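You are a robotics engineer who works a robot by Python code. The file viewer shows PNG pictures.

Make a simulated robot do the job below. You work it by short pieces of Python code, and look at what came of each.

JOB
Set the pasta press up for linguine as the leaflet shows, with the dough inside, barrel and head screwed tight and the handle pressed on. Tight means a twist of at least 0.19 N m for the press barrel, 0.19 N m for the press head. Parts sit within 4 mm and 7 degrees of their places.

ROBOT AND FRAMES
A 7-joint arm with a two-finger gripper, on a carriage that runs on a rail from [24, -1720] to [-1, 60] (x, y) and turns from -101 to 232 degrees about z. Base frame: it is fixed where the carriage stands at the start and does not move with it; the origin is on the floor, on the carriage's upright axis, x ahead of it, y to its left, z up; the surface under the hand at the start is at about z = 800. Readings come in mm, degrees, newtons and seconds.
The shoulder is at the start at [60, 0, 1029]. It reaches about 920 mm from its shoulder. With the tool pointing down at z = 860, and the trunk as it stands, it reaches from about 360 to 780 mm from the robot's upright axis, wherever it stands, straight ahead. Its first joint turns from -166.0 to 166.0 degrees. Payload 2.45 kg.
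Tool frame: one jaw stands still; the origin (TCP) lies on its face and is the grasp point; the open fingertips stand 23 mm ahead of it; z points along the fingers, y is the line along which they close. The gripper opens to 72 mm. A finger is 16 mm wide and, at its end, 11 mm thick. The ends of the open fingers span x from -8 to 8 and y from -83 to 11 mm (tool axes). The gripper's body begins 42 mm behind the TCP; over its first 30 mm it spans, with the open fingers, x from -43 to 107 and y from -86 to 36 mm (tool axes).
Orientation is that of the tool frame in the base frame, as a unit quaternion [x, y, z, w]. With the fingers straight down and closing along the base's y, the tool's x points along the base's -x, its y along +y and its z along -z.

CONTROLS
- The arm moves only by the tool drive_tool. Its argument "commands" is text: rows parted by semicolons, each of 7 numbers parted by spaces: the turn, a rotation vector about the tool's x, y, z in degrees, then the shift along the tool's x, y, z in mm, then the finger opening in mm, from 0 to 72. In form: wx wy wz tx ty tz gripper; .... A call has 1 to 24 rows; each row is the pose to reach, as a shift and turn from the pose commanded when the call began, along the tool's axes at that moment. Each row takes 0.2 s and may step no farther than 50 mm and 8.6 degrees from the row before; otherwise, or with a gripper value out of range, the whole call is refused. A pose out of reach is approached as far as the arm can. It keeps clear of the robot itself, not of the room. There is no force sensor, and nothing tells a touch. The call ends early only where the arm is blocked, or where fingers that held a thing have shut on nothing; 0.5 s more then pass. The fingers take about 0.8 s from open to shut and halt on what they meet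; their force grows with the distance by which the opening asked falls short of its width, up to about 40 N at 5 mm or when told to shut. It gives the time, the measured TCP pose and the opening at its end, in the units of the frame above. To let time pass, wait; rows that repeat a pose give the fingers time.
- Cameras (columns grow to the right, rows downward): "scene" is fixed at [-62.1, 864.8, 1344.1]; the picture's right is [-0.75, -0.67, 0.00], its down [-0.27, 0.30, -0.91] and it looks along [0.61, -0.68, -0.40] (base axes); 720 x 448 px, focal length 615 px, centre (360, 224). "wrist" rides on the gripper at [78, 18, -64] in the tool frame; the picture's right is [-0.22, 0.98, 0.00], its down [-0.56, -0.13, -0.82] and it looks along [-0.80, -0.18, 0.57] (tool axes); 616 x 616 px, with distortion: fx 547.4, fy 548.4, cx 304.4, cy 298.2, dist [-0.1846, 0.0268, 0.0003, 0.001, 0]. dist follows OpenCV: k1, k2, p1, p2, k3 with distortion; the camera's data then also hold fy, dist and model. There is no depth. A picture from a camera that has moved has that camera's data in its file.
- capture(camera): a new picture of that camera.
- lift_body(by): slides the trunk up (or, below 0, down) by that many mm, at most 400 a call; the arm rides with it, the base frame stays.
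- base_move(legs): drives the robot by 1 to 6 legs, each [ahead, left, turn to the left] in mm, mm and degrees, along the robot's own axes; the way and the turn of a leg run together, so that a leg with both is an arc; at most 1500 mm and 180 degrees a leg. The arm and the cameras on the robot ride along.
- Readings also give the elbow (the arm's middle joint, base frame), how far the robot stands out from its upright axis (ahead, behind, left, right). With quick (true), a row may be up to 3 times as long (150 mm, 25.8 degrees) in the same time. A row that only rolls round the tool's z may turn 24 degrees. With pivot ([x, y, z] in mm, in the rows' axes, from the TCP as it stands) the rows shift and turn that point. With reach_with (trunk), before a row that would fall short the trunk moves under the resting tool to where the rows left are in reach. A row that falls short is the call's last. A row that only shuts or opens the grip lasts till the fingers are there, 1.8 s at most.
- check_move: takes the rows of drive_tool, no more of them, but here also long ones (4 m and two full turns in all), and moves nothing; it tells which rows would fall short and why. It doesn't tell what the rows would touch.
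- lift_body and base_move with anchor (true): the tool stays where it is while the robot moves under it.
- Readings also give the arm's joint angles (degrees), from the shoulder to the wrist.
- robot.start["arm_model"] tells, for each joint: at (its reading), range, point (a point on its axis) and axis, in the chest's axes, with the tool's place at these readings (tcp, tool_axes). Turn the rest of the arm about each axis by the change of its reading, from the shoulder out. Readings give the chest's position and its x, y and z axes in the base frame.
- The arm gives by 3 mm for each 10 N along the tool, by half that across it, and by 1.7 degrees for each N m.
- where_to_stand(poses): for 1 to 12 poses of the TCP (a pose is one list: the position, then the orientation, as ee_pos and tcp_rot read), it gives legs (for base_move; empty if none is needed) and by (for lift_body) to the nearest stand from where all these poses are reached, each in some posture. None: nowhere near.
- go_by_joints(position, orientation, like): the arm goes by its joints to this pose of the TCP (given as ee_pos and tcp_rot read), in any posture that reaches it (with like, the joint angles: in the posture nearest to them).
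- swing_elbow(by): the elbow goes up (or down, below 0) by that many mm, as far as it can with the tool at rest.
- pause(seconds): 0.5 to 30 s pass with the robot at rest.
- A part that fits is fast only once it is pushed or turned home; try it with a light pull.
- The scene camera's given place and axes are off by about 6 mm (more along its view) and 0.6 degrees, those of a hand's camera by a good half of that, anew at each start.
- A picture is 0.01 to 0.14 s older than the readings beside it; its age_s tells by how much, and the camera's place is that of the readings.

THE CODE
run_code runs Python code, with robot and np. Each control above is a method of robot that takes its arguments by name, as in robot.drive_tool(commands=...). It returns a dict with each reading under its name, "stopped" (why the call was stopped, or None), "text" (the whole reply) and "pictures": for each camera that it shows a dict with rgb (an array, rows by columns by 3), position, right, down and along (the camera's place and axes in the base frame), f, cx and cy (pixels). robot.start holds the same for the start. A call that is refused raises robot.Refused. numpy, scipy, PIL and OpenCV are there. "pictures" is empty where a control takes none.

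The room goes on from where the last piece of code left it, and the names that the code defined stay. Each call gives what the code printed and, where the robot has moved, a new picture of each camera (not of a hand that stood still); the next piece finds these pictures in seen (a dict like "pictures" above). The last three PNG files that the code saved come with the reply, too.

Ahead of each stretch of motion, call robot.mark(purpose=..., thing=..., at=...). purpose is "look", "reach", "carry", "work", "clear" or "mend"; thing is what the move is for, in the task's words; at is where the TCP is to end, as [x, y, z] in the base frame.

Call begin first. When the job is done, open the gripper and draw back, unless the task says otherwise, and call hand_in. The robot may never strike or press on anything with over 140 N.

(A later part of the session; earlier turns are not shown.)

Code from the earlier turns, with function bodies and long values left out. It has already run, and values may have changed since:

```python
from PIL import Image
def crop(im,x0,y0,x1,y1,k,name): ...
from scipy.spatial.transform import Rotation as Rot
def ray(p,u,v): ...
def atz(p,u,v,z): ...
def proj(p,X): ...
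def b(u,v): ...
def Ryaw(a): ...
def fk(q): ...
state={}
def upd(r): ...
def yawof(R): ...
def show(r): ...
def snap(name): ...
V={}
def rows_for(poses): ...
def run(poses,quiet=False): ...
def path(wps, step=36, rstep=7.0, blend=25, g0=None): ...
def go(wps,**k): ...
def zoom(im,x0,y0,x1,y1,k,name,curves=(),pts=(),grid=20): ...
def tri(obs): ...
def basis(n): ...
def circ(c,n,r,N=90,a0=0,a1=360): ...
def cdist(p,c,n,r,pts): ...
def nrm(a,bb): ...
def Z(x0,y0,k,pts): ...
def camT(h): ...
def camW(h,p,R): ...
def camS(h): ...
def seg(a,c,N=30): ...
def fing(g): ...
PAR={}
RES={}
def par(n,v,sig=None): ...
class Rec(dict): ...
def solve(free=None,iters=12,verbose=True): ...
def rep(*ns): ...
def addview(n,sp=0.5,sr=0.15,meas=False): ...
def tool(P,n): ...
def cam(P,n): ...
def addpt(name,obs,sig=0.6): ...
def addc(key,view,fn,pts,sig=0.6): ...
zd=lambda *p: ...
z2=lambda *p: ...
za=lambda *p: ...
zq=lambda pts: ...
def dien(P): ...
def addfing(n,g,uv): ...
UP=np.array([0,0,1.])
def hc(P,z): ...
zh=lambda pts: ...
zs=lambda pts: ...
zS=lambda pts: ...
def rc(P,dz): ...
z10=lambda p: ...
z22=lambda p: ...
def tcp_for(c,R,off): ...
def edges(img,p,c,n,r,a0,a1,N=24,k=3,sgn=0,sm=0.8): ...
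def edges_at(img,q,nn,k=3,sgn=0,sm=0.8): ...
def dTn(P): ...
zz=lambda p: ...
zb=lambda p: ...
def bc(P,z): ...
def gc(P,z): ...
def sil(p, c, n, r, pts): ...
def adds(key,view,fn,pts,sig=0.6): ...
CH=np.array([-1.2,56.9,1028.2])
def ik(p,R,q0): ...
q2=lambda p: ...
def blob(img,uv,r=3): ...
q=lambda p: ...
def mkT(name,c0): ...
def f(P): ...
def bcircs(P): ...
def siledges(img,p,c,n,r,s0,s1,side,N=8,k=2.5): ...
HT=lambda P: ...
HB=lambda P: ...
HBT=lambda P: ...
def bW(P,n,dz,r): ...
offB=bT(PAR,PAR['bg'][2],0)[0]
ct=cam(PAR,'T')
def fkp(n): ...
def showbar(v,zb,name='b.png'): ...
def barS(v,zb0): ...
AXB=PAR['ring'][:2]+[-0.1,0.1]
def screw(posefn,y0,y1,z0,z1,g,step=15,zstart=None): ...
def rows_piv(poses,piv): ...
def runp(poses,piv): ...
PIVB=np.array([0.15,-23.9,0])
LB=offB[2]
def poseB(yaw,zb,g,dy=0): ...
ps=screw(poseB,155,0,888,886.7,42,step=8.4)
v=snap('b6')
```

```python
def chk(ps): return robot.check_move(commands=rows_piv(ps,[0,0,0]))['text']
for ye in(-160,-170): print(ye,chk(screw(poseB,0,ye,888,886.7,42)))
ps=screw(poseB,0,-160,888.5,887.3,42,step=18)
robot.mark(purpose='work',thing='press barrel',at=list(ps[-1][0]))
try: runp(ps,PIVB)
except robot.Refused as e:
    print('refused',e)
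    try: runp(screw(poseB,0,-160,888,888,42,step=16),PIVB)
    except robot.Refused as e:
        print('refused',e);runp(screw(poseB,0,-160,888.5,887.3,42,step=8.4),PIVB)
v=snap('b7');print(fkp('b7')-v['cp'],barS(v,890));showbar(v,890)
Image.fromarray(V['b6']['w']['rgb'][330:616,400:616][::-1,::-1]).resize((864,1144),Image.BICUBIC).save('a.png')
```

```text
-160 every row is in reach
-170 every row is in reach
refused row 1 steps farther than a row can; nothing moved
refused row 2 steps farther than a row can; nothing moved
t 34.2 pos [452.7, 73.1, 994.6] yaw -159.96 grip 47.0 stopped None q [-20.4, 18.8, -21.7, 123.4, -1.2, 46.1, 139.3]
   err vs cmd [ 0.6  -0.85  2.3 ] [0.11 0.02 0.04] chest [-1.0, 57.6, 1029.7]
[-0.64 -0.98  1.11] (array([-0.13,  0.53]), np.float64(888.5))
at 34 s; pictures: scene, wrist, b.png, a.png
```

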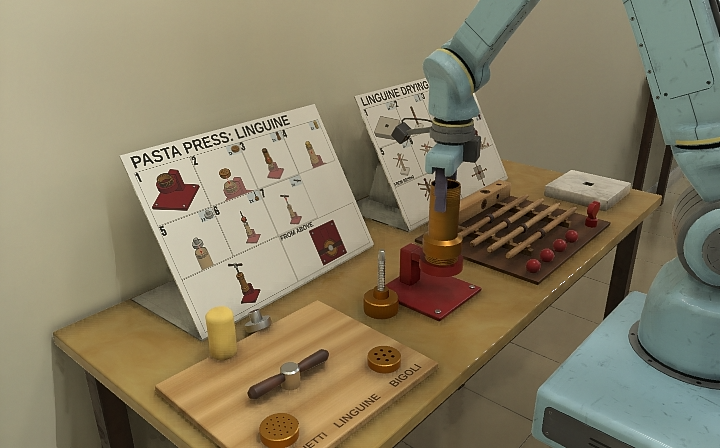

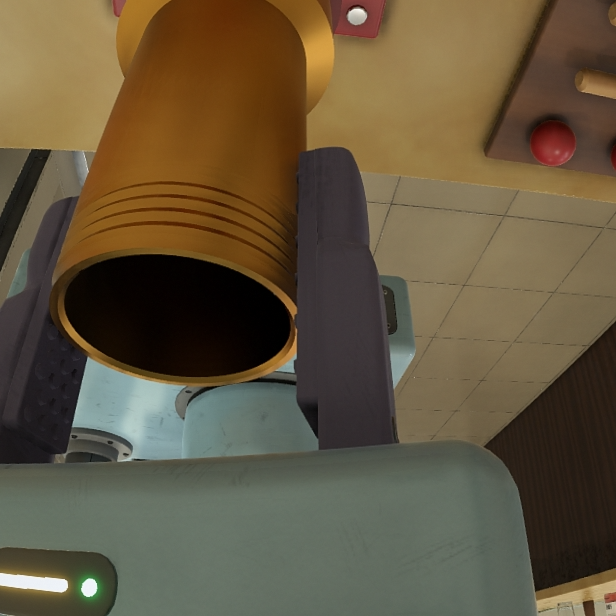

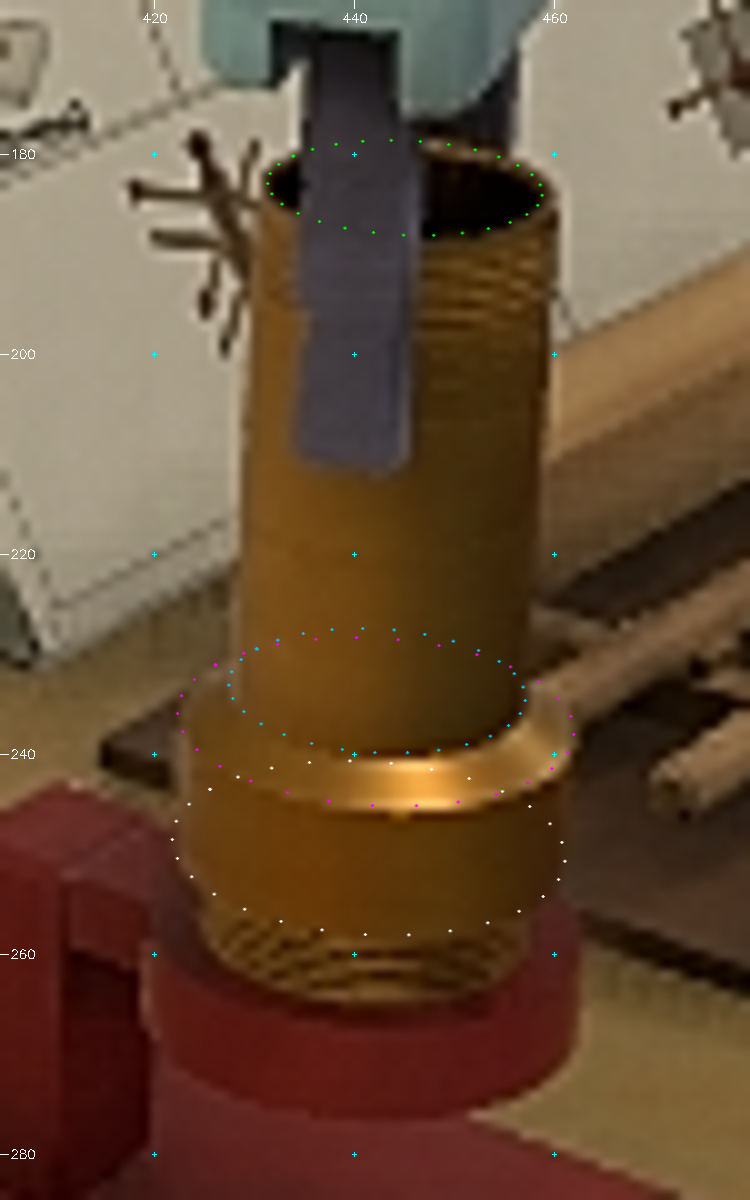

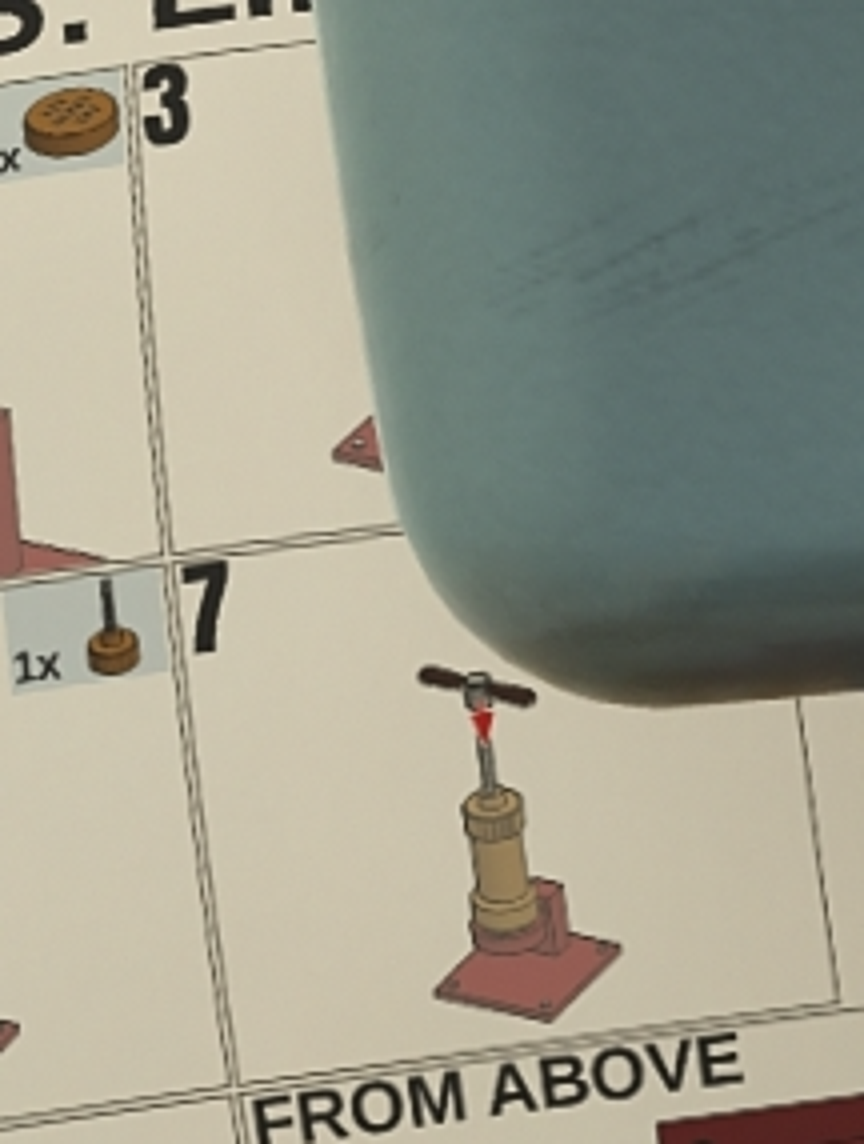

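```python
def runp(poses,piv,quick=False):
    assert len(poses)<=24
    kw=dict(quick=True) if quick else {}
    r=robot.drive_tool(commands=rows_piv(poses,piv),pivot=[float(x) for x in piv],**kw);upd(r)
    state['cp']=np.array(poses[-1][0],float);state['cR']=poses[-1][1];state['g']=poses[-1][2];show(r)
    if r['stopped']: print(r['text'])
    return r
def rewind(posefn,y0,y1,z0,z1,W,gap,ggrip,n=19):
    go_=min(72,W+2*gap)
    ps=[posefn(y0,z0,W+4,0.5),posefn(y0,z0,go_-2,gap*0.6)]
    vv=np.ones(n);vv[0]=.3;vv[1]=.7;vv[-2]=.7;vv[-1]=.3;u=np.cumsum(vv)/vv.sum()
    for i,a in enumerate(u): ps.append(posefn(y0+(y1-y0)*a,z0+(z1-z0)*a,go_ if i<n-1 else W+9,gap if i<n-1 else 4.5))
    ps+=[posefn(y1,z1,W+3,1.0),posefn(y1,z1,ggrip,0)]
    return ps
ps=rewind(poseB,-160,180,889.4,889.4,48,8,44.5)
print(chk(ps))
robot.mark(purpose='work',thing='press barrel',at=list(ps[-1][0]))
r=runp(ps,PIVB,quick=True)
v=snap('b8');print(fkp('b8')-v['cp'],barS(v,889.4))
zoom(v['w']['rgb'],0,0,380,420,3,'a.png',curves=[proj(ct,circ(*a,50)) for a in bcircs(PAR)[:4]])
```

```text
every row is in reach
t 39.1 pos [443.6, 71.9, 994.6] yaw -179.89 grip 48.1 stopped None q [42.8, 26.1, 56.6, 124.9, -45.5, 51.7, -159.0]
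   err vs cmd [-0.32 -0.66  0.2 ] [-0.   -0.23  0.11] chest [-0.8, 57.8, 1028.0]
[ 0.33 -0.89 -0.61] (array([-0.18,  0.53]), np.float64(889.53))
at 39 s; pictures: scene, wrist, a.png
```

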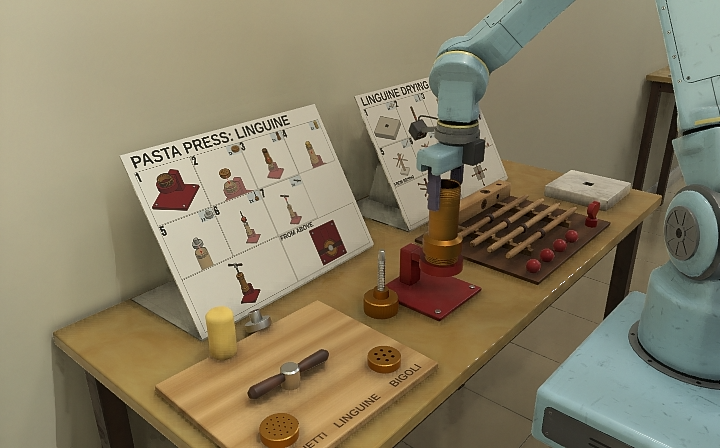

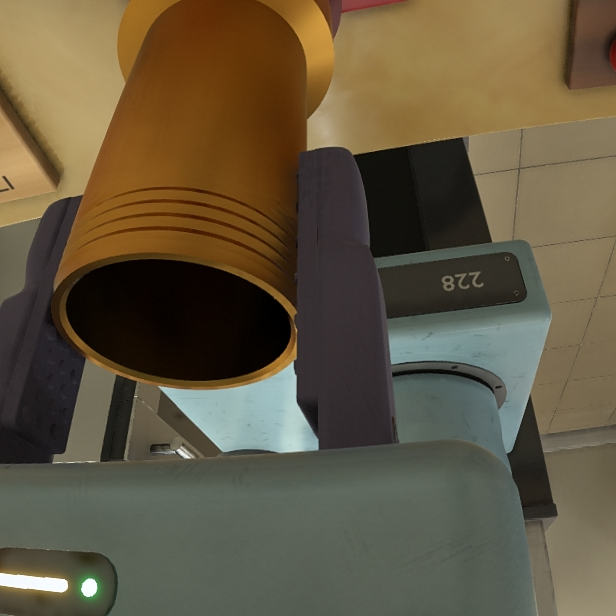

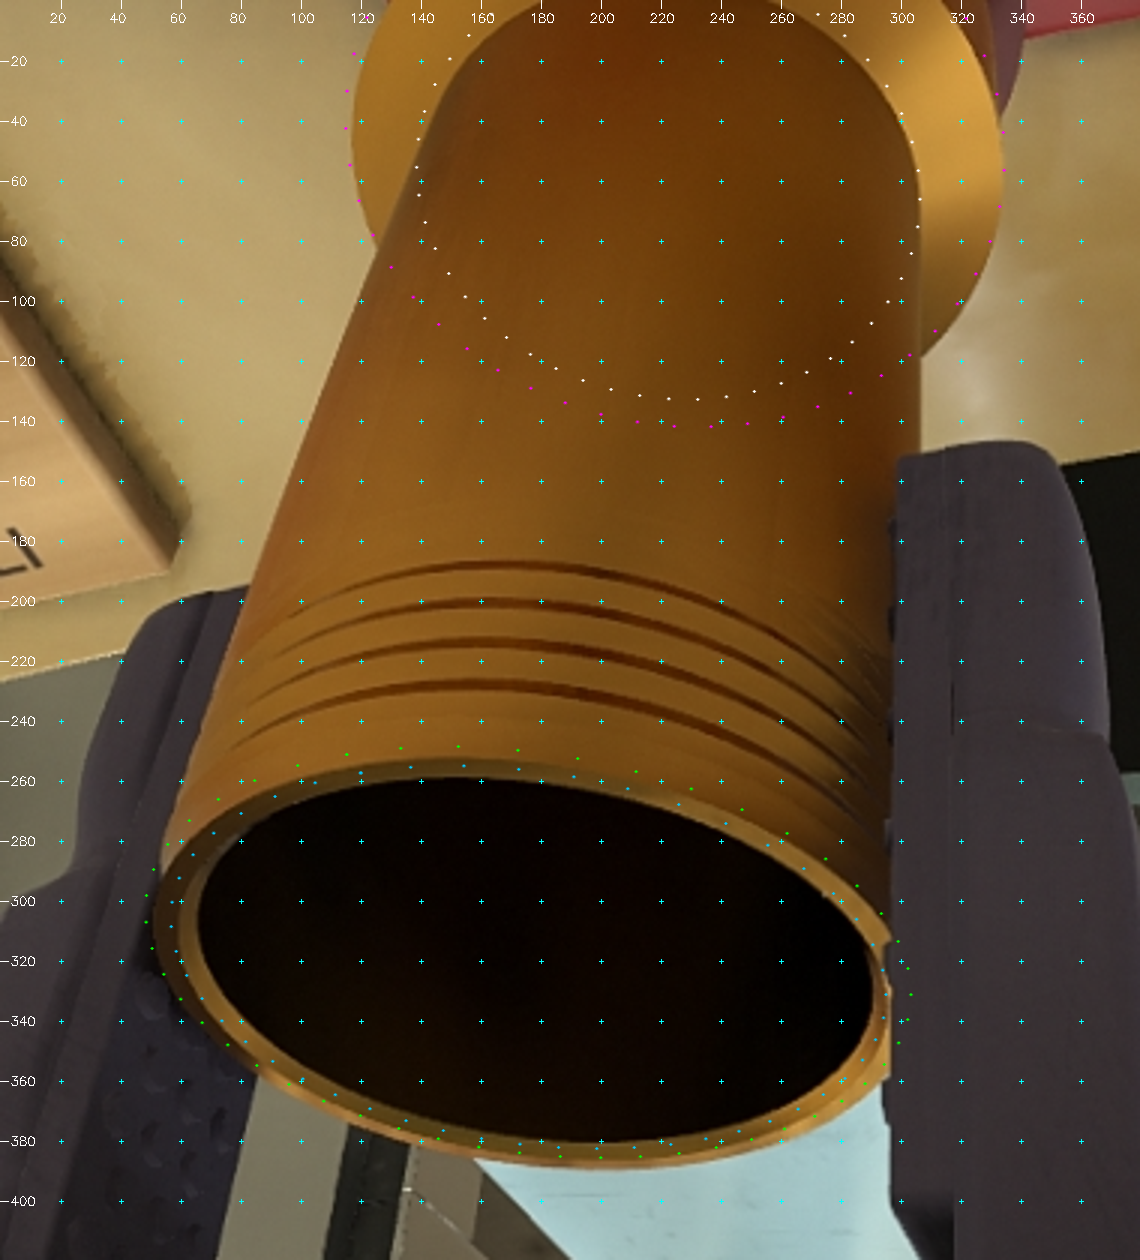

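```python
def lag(): 
    a=np.degrees((state['R']*state['cR'].inv()).as_rotvec())[2]
    b_=np.degrees((Rot.from_matrix(fk(state['r']['joint angles'])[1])*state['cR'].inv()).as_rotvec())[2]
    return round(a,2),round(b_,2)
robot.mark(purpose='work',thing='press barrel',at=list(poseB(-180,886.2,44.5)[0]))
for y0,y1,z0,z1 in((180,0,889.2,887.7),(0,-180,887.7,886.2)):
    r=runp(screw(poseB,y0,y1,z0,z1,44.5,step=8.5),PIVB);print('lag',lag())
    v=snap('b9_%d'%y1);print(fk(v['q'])[0]+CH-v['cp'],barS(v,z1))
    if r['stopped'] or np.mean(lag())>0.6: break
showbar(v,z1)
```

```text
t 44.2 pos [443.9, 120.4, 992.3] yaw -0.11 grip 48.1 stopped None q [5.9, 18.2, 18.0, 124.1, -20.6, 45.4, 6.6]
   err vs cmd [-0.32  0.04 -0.4 ] [ 0.    0.   -0.11] chest [-1.2, 57.1, 1028.0]
lag (np.float64(-0.11), np.float64(-0.31))
[-1.16 -1.31 -0.49] (array([-0.18,  0.53]), np.float64(888.14))
t 49.3 pos [444.2, 73.5, 990.4] yaw 179.66 grip 48.1 stopped None q [-24.2, 18.7, -26.3, 125.1, 1.4, 44.9, 157.6]
   err vs cmd [ 0.28  0.94 -0.8 ] [ 0.11 -0.11 -0.34] chest [-1.3, 57.5, 1029.3]
lag (np.float64(-0.34), np.float64(-0.43))
[-0.11 -1.1  -0.53] (array([-0.33,  0.83]), np.float64(886.7))
at 49 s; pictures: scene, wrist, b.png
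```

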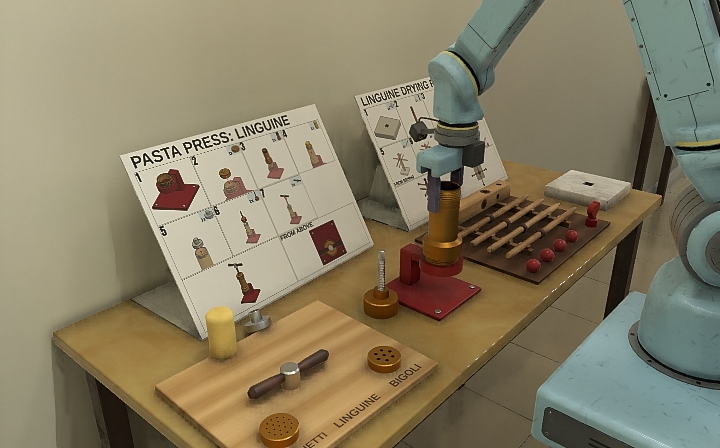

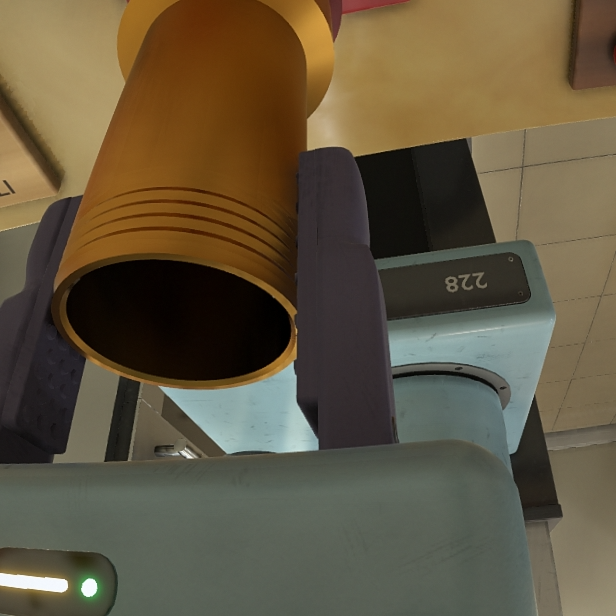

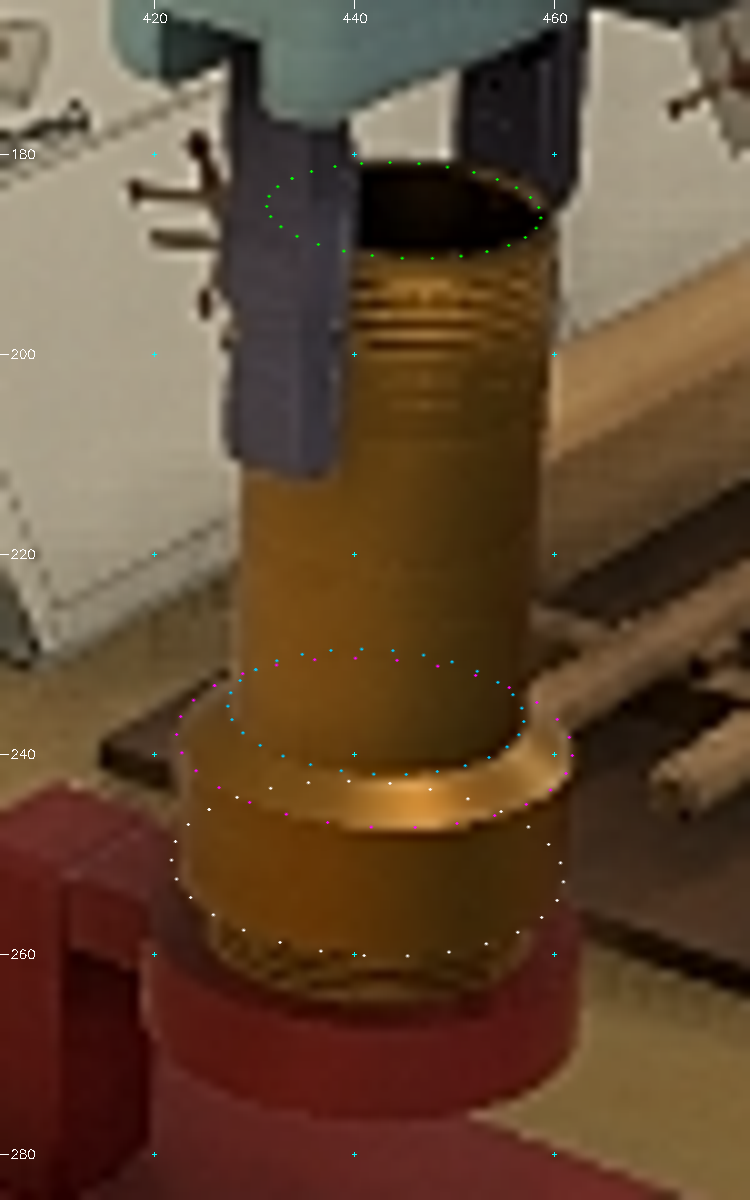

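```python
AXB=AXB+[-0.25,-0.1]
ps=rewind(poseB,-180,180,886.3,886.5,48,8,44.5)
robot.mark(purpose='work',thing='press barrel',at=list(ps[-1][0]))
r=runp(ps,PIVB,quick=True);print('lag',lag())
y=180;z=886.4
for dy in(120,80,80,80):
    if r['stopped']: break
    r=runp(screw(poseB,y,y-dy,z,z-dy/120,44.5,step=8.5),PIVB);y-=dy;z-=dy/120;print('lag',lag())
    v=snap('b10_%d'%y);print(y,z,fk(v['q'])[0]+CH-v['cp'],barS(v,z))
    if np.mean(lag())>0.35: break
showbar(v,z)
```

```text
t 54.6 pos [443.8, 73.5, 990.9] yaw 180.00 grip 48.1 stopped None q [43.3, 27.0, 57.5, 125.0, -46.7, 52.1, -158.0]
   err vs cmd [ 0.13  1.04 -0.6 ] [-0. -0.  0.] chest [-1.6, 57.7, 1029.6]
lag (np.float64(0.0), np.float64(0.14))
t 58.2 pos [424.7, 108.0, 990.7] yaw 59.75 grip 48.1 stopped None q [17.9, 17.3, 30.4, 128.2, -25.6, 43.6, -48.3]
   err vs cmd [ 1.5  -0.44  0.3 ] [ 0.    0.   -0.25] chest [-1.6, 57.5, 1029.6]
lag (np.float64(-0.25), np.float64(-0.26))
60 885.4 [ 0.03 -0.61 -0.15] (array([-0.23,  0.52]), np.float64(885.26))
t 60.6 pos [451.7, 118.8, 990.1] yaw -20.15 grip 48.1 stopped None q [0.3, 18.9, 10.9, 122.9, -17.4, 44.9, 23.0]
   err vs cmd [-0.44  0.03  0.37] [ 0.11 -0.02 -0.15] chest [-1.6, 57.6, 1029.7]
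lag (np.float64(-0.15), np.float64(-0.18))
-20 884.7333333333333 [-0.3  -1.42 -0.62] (array([-0.23,  0.83]), np.float64(885.17))
t 63.2 pos [467.9, 91.5, 989.3] yaw -100.23 grip 48.1 stopped None q [-10.9, 20.1, -7.3, 120.7, -8.1, 45.9, 89.3]
   err vs cmd [ 0.57 -0.56  0.23] [-0.16  0.01 -0.23] chest [-1.7, 57.6, 1029.8]
lag (np.float64(-0.23), np.float64(-0.2))
-100 884.0666666666667 [-0.54 -0.25 -0.48] (array([-0.18,  0.63]), np.float64(884.5))
t 65.7 pos [444.3, 71.7, 988.3] yaw 179.77 grip 48.1 stopped None q [-24.9, 19.1, -27.2, 125.2, 2.2, 44.8, 156.7]
   err vs cmd [ 0.63 -0.76 -0.1 ] [ 0.    0.   -0.23] chest [-1.6, 57.6, 1029.2]
lag (np.float64(-0.23), np.float64(-0.27))
-180 883.4000000000001 [-0.13 -0.91  0.13] (array([-0.23,  0.11]), np.float64(883.54))
at 66 s; pictures: scene, wrist, b.png
```

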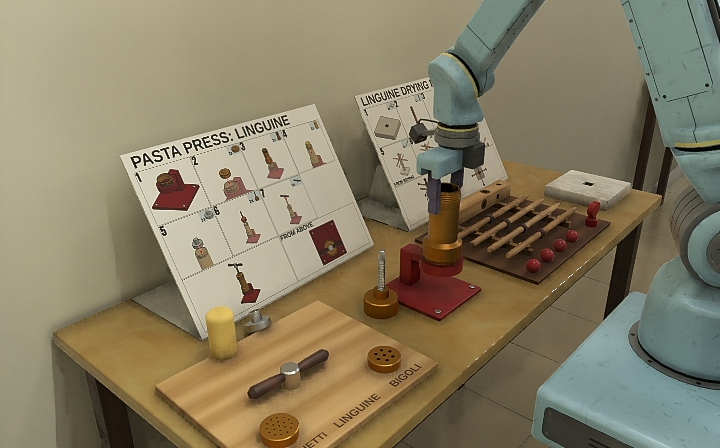

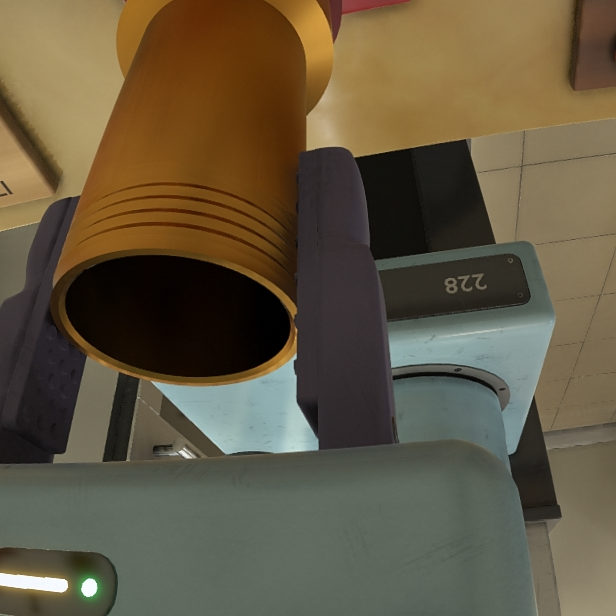

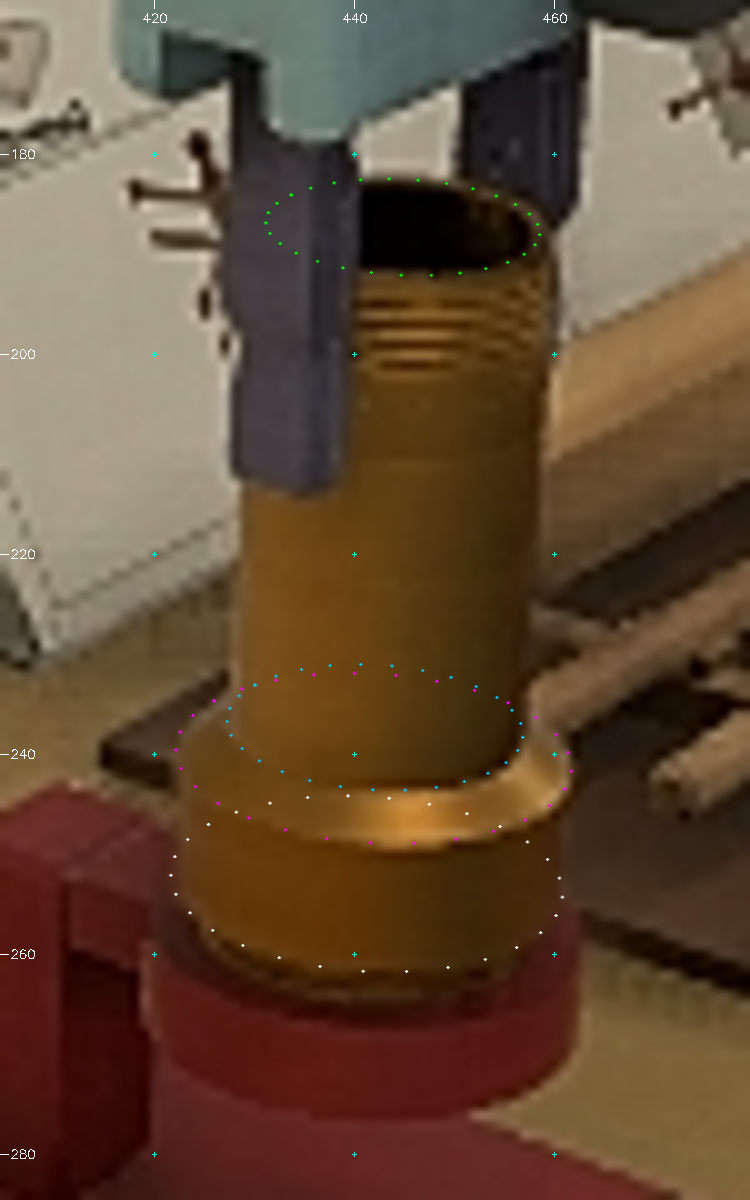

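```python
ps=rewind(poseB,-180,180,883.4,883.5,48,8,44.5)
robot.mark(purpose='work',thing='press barrel',at=list(ps[-1][0]))
r=runp(ps,PIVB,quick=True);print('lag',lag())
y=180;z=883.4
for dy in(70,60,60,60,55,55):
    if r['stopped']: break
    r=runp(screw(poseB,y,y-dy,z,z-dy/120,44.5,step=8.5),PIVB);y-=dy;z-=dy/120;print('lag',lag())
    v=snap('b11_%d'%y);print(y,z,fk(v['q'])[0]+CH-v['cp'],barS(v,z))
    if np.mean(lag())>0.2: break
showbar(v,z)
```

```text
t 70.9 pos [444.4, 71.7, 988.5] yaw -179.89 grip 48.1 stopped None q [43.6, 27.6, 58.0, 125.3, -47.8, 51.8, -156.7]
   err vs cmd [ 0.73 -0.76  0.  ] [-0.   -0.11  0.11] chest [-1.6, 57.6, 1029.7]
lag (np.float64(0.11), np.float64(0.04))
t 73.4 pos [421.6, 88.5, 988.4] yaw 110.11 grip 48.1 stopped None q [30.9, 19.5, 42.7, 129.1, -33.4, 44.5, -94.2]
   err vs cmd [0.29 0.17 0.58] [-0.16 -0.03  0.11] chest [-1.7, 57.6, 1029.7]
lag (np.float64(0.11), np.float64(0.19))
110 882.8166666666666 [ 0.13 -0.72 -0.32] (array([-0.23,  0.11]), np.float64(883.38))
t 75.6 pos [425.7, 112.1, 987.5] yaw 50.93 grip 48.1 stopped None q [15.7, 17.9, 28.6, 127.9, -25.2, 43.1, -39.1]
   err vs cmd [0.09 0.26 0.18] [ 0.05 -0.1   0.93] chest [-1.6, 57.6, 1029.7]
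lag (np.float64(0.93), np.float64(0.91))
50 882.3166666666666 [-0.12  0.09 -0.89] (array([-0.08,  0.21]), np.float64(881.94))
at 76 s; pictures: scene, wrist, b.png
```

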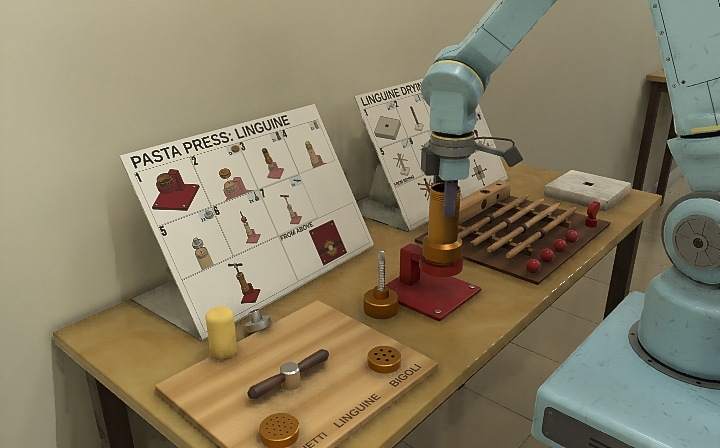

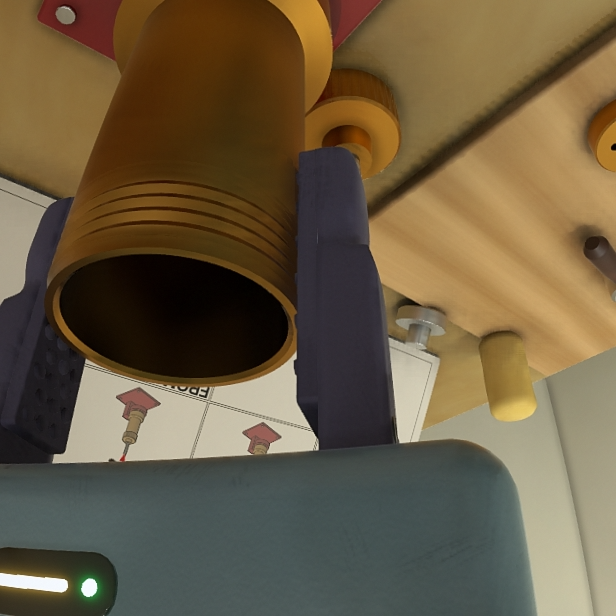

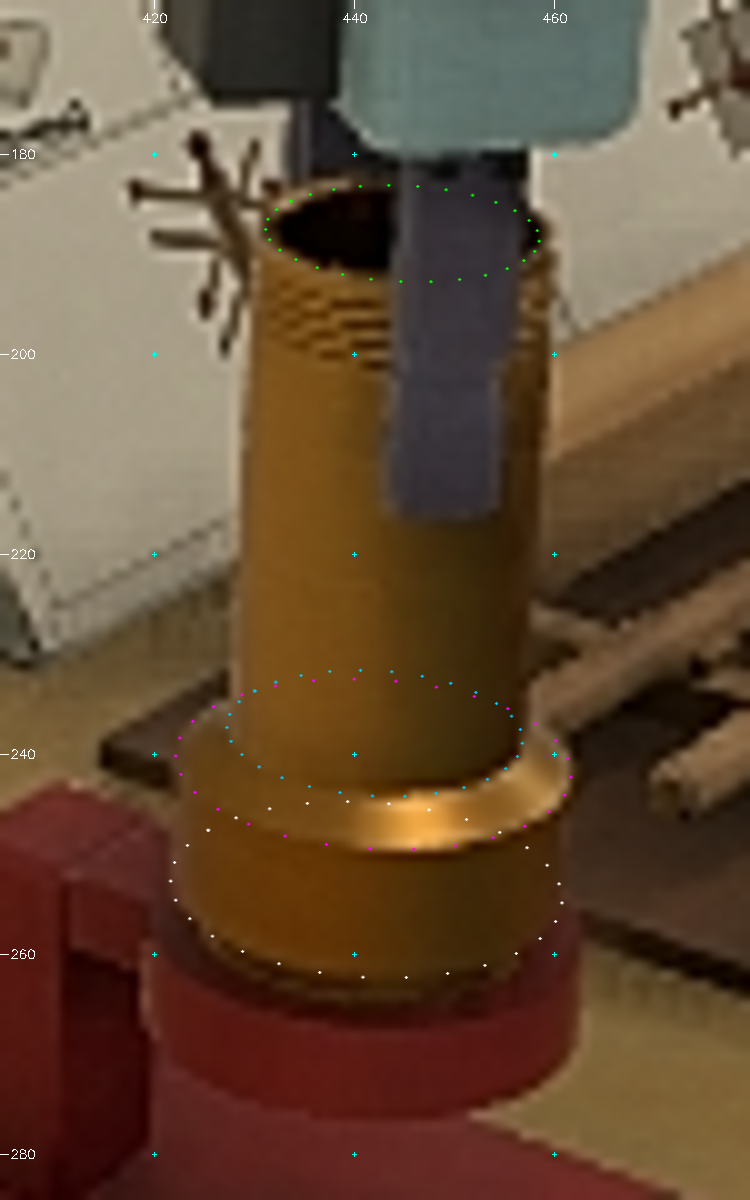

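```python
RG=Ryaw(50)
robot.mark(purpose='clear',thing='press barrel',at=list(poseB(50,925,60,6)[0]))
run([poseB(50,882.4,52,0.5),poseB(50,884,60,4),poseB(50,898,60,6),poseB(50,922,60,6)])
v=snap('b12')
gt=gc(PAR,PAR['dg'][1]);print(gt)
robot.mark(purpose='reach',thing='dough',at=list(tcp_for(gt,RG,[0,-19,9])))
pa=tcp_for(gt,RG,[0,-27,52])
go([(state['cp']+[4,12,12],RG,60),(state['cp']+[35,100,8],RG,58),(pa+[-10,-25,28],RG,55),(pa,RG,54)],step=40,blend=30)
v=snap('g1');addview('g1');c1=cam(PAR,'g1')
zoom(v['w']['rgb'],60,0,340,240,5,'a.png',curves=[proj(c1,circ(gc(PAR,h),UP,r_,50)) for h,r_ in((PAR['dg'][1]-2.5,PAR['dg'][0]-1),(40,PAR['dg'][0]))])
addview('b12');c1=cam(PAR,'b12')
zoom(V['b12']['w']['rgb'],40,0,340,280,4.5,'b.png',curves=[proj(c1,circ(np.r_[PAR['ring'][:2],882.6+PAR['bg'][2]],UP,r_,50)) for r_ in PAR['brim']])
```

```text
t 77.1 pos [420.3, 115.7, 1028.3] yaw 50.05 grip 59.7 stopped None q [17.5, 12.5, 30.5, 125.7, -22.5, 50.9, -44.4]
   err vs cmd [-0.71  0.01  1.3 ] [ 0.05 -0.1   0.05] chest [-1.4, 57.7, 1029.7]
[573.96 447.88 881.81]
t 80.0 pos [554.0, 464.3, 935.4] yaw 50.16 grip 53.6 stopped None q [-27.1, 54.1, 24.8, 68.8, -43.0, 72.8, -16.8]
   err vs cmd [ 0.73 -0.94  1.59] [-0.15  0.06  0.16] chest [-1.6, 57.7, 1029.4]
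at 80 s; pictures: scene, wrist, a.png, b.png
```

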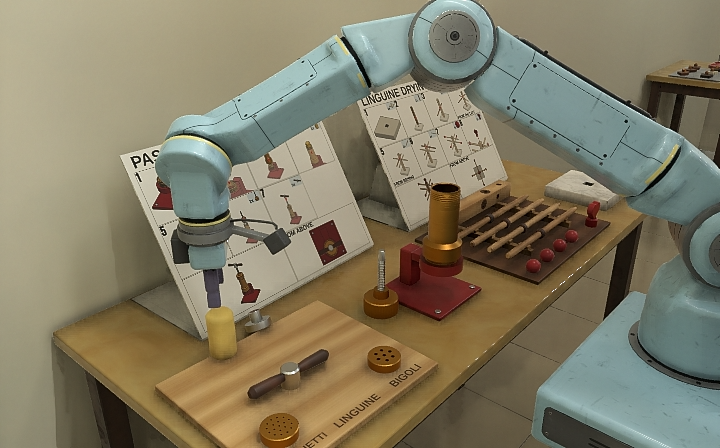

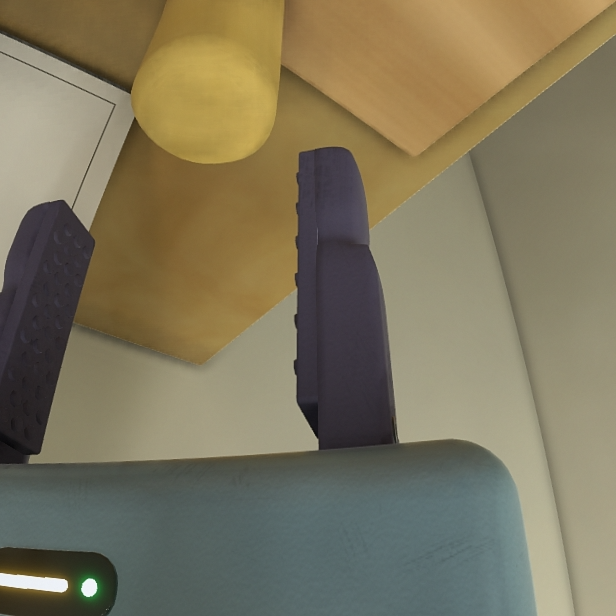

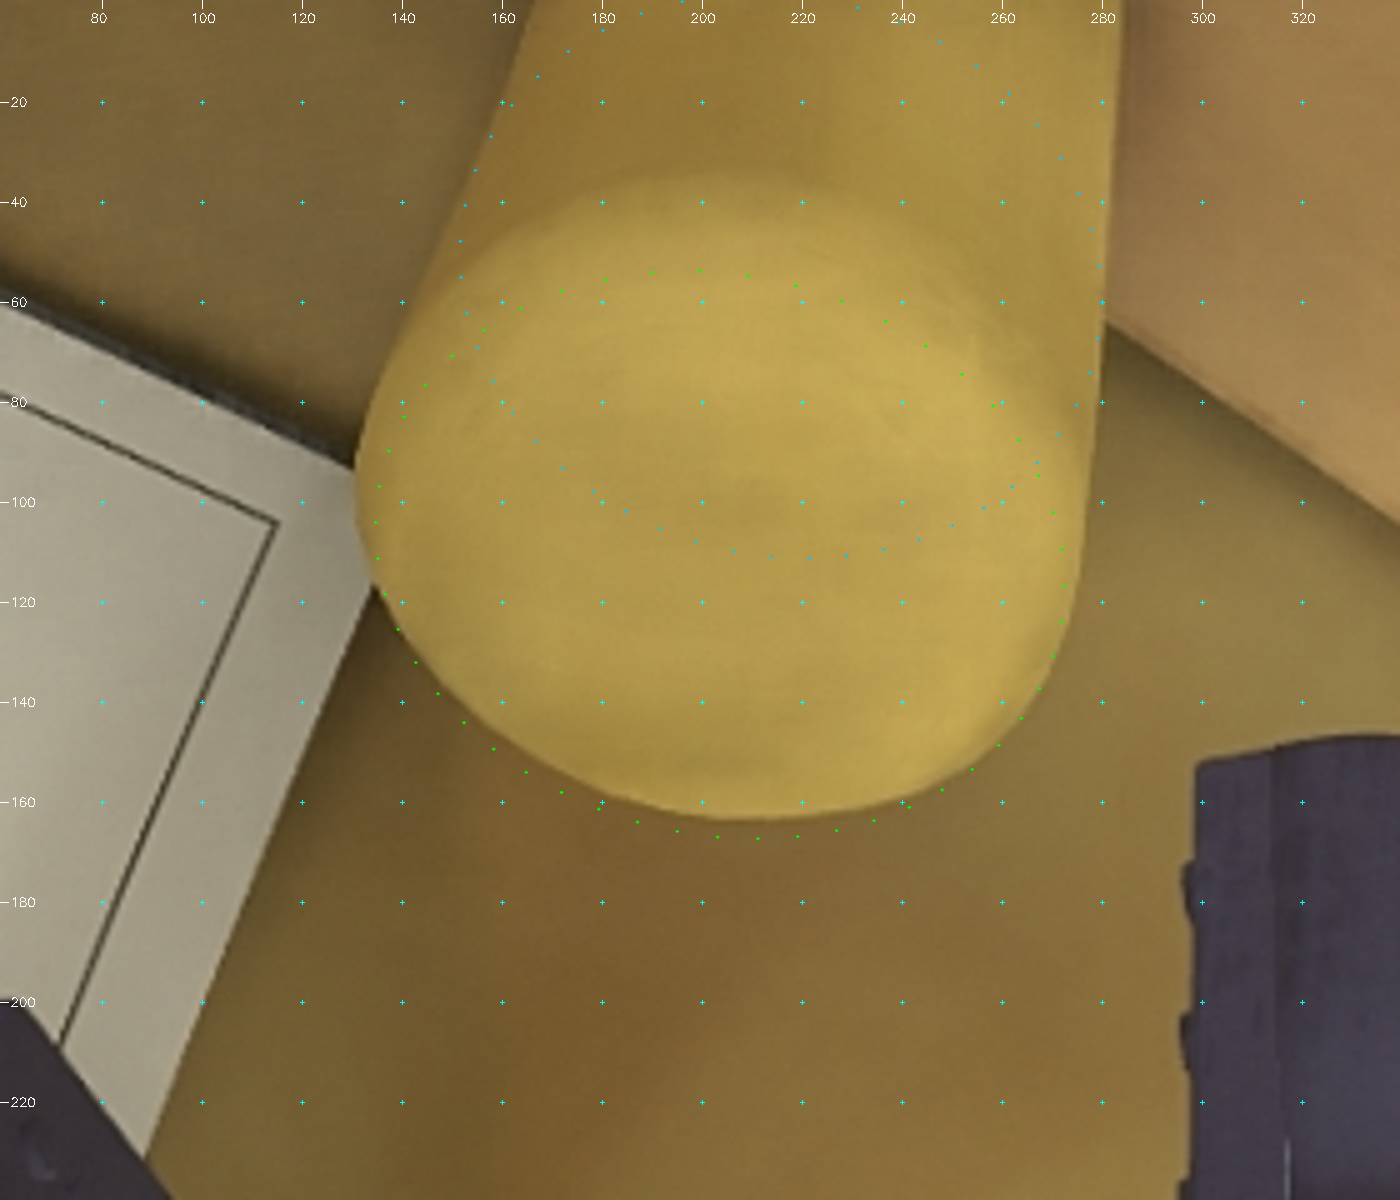

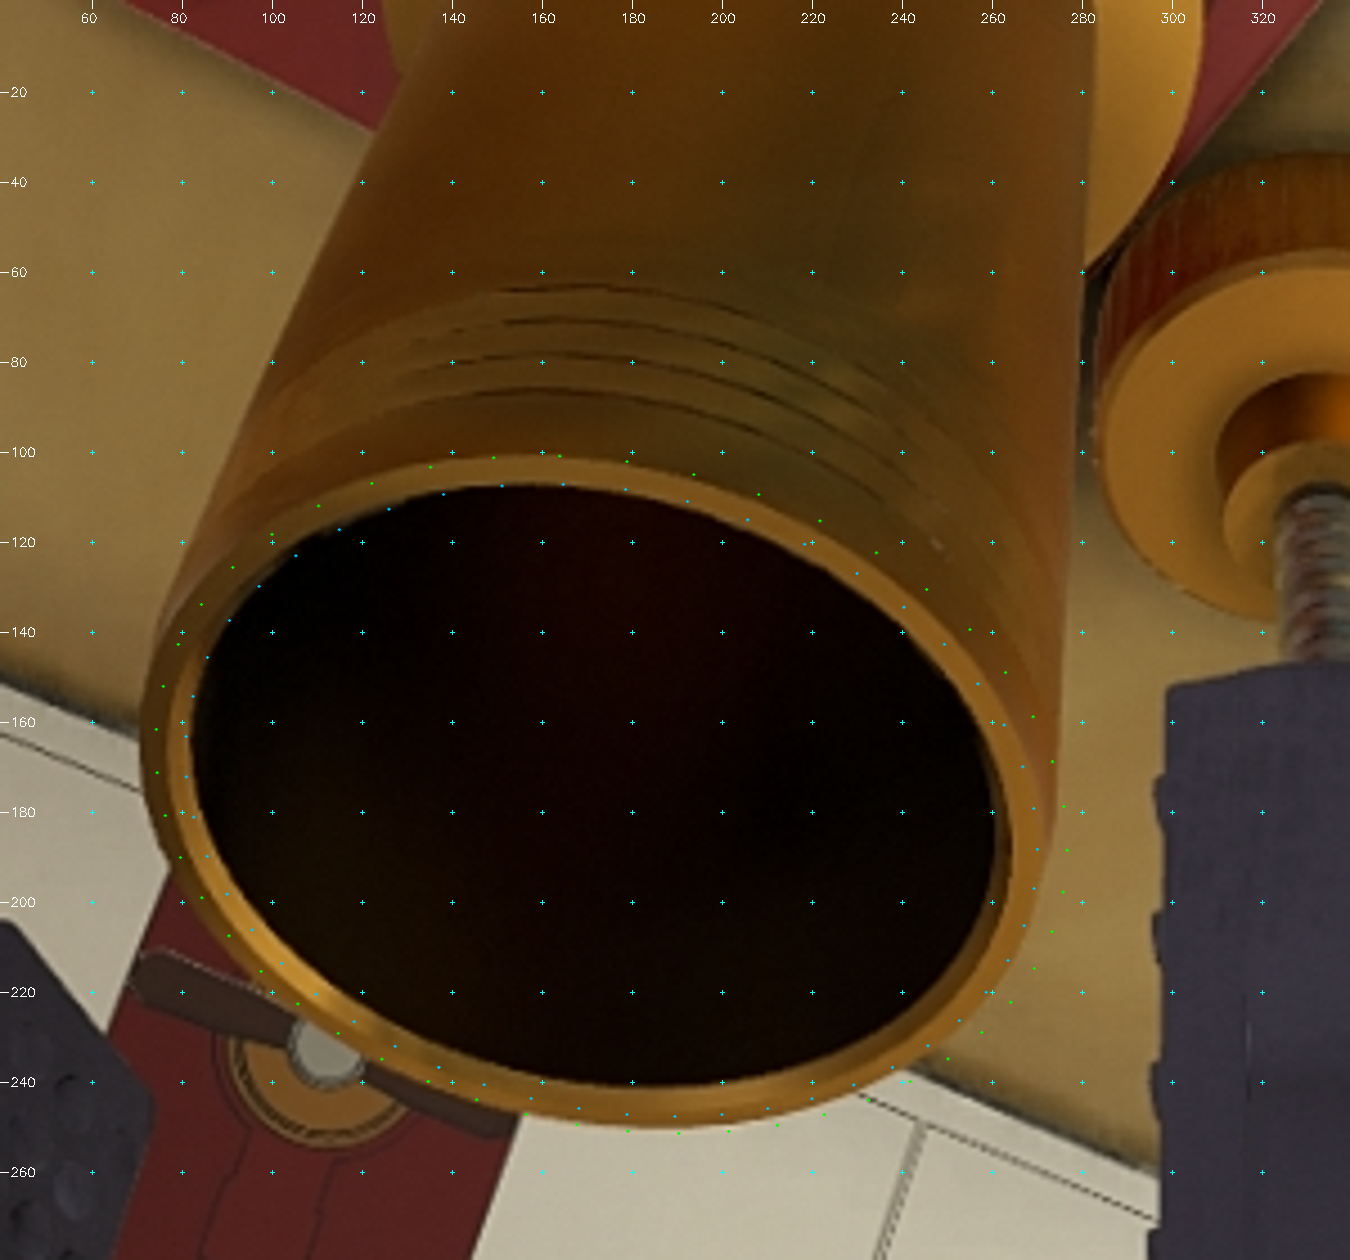

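```python
par('btop',[444.5,96,998.2])
RES['btopax']=lambda P:(P['btop'][:2]-P['ring'][:2])/0.4
TRO=lambda P:(P['btop'],UP,P['brim'][0]);TRI=lambda P:(P['btop'],UP,P['brim'][1])
q=lambda p:Z(40,0,4.5,p)
addc('tro','b12',TRO,q([(141,770),(185,895),(245,975),(440,1092),(540,1119),(660,1129),(780,1115),(900,1070),(990,990),(1035,890),(1030,750),(970,650),(860,550),(720,482),(560,454),(420,466)]))
addc('tri','b12',TRI,q([(167,740),(195,650),(330,530),(430,494),(540,484),(680,503),(820,560),(930,647),(995,745),(1012,850),(975,970)]))
adds('tsil','b12',lambda P:(P['btop']-[0,0,40],UP,P['bg'][0]),q([(355,180),(295,310),(225,470),(1080,330),(1073,500),(1064,680)]))
q=lambda p:Z(60,0,5,p)
adds('gsil','g1',lambda P:(gc(P,40),UP,P['dg'][0]),q([(520,40),(478,160),(425,285),(1119,60),(1110,230),(1098,400)]),1.5)
addc('gtop','g1',lambda P:(gc(P,P['dg'][1]-2.5),UP,P['dg'][0]-1),q([(400,632),(470,712),(580,780),(740,819),(880,806),(985,745),(1050,670)]),2)
addpt('lc',dict(g1=q((278,524))))
solve();rep('he','btop','ring','dough','dg','v_g1','v_b12')
p,R=tool(PAR,'g1');rel=R.inv().apply(gc(PAR,PAR['dg'][1])-p);print(rel)
gt=state['cp']+RG.apply(rel)
pb=tcp_for(gt,RG,[0,-23.5,8]);pc=tcp_for(gt,RG,[0,-19.0,8])
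robot.mark(purpose='reach',thing='dough',at=list(pc))
run(path([(pb,RG,48)],step=17)+[((pb+pc)/2,RG,43),(pc,RG,39),(pc,RG,35)])
v=snap('g2');addview('g2');c1=cam(PAR,'g2')
zoom(v['w']['rgb'],60,0,360,330,4,'a.png',curves=[proj(c1,circ(gc(PAR,h),UP,r_,50)) for h,r_ in((PAR['dg'][1]-2.5,PAR['dg'][0]-1),(40,PAR['dg'][0]),(2.5,PAR['dg'][0]-1))])
```

```text
it 3 {'p_l5@S': 1.6, 'headside@d1': 1.1, 'headbot@d1': 1.5, 'bossb@d1': 1.6, 'rt@s2': 1.1, 'rb@s2': 1.1, 'dieTbot@T': 1.1, 'ro@d3': 1.4, 'si@d3': 1.2, 'p_screwB@d3': 1.1, 'tb@d4': 1.8, 'bro@b2': 1.8, 'bri@b2': 1.7, 'bTro@T': 1.2, 'bTc1@T': 2.0, 'hb@d4': 1.6}
he [-0.55 -0.19  0.34 -0.03  0.04 -0.07] +- [0.31 0.33 0.37 0.07 0.08 0.11]
btop [444.71  96.02 997.49] +- [0.44 0.4  0.66]
ring [444.49  96.17 893.85] +- [0.36 0.34 0.51]
dough [573.82 447.91] +- [0.41 0.37]
dg [19.04 70.45] +- [0.16 0.65]
v_g1 [ 0.33  0.15  0.25  0.01 -0.06  0.02] +- [0.42 0.36 0.43 0.14 0.14 0.15]
v_b12 [-0.36  0.23 -0.    0.14  0.19 -0.  ] +- [0.39 0.37 0.5  0.11 0.12 0.15]
[  0.36 -26.32  52.97]
t 82.6 pos [559.3, 460.4, 888.7] yaw 49.90 grip 35.7 stopped None q [-26.8, 57.5, 24.0, 70.0, -42.5, 67.3, -14.7]
   err vs cmd [ 0.65  0.14 -0.13] [-0.15  0.06 -0.1 ] chest [-1.6, 57.7, 1029.4]
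at 83 s; pictures: scene, wrist, a.png
```

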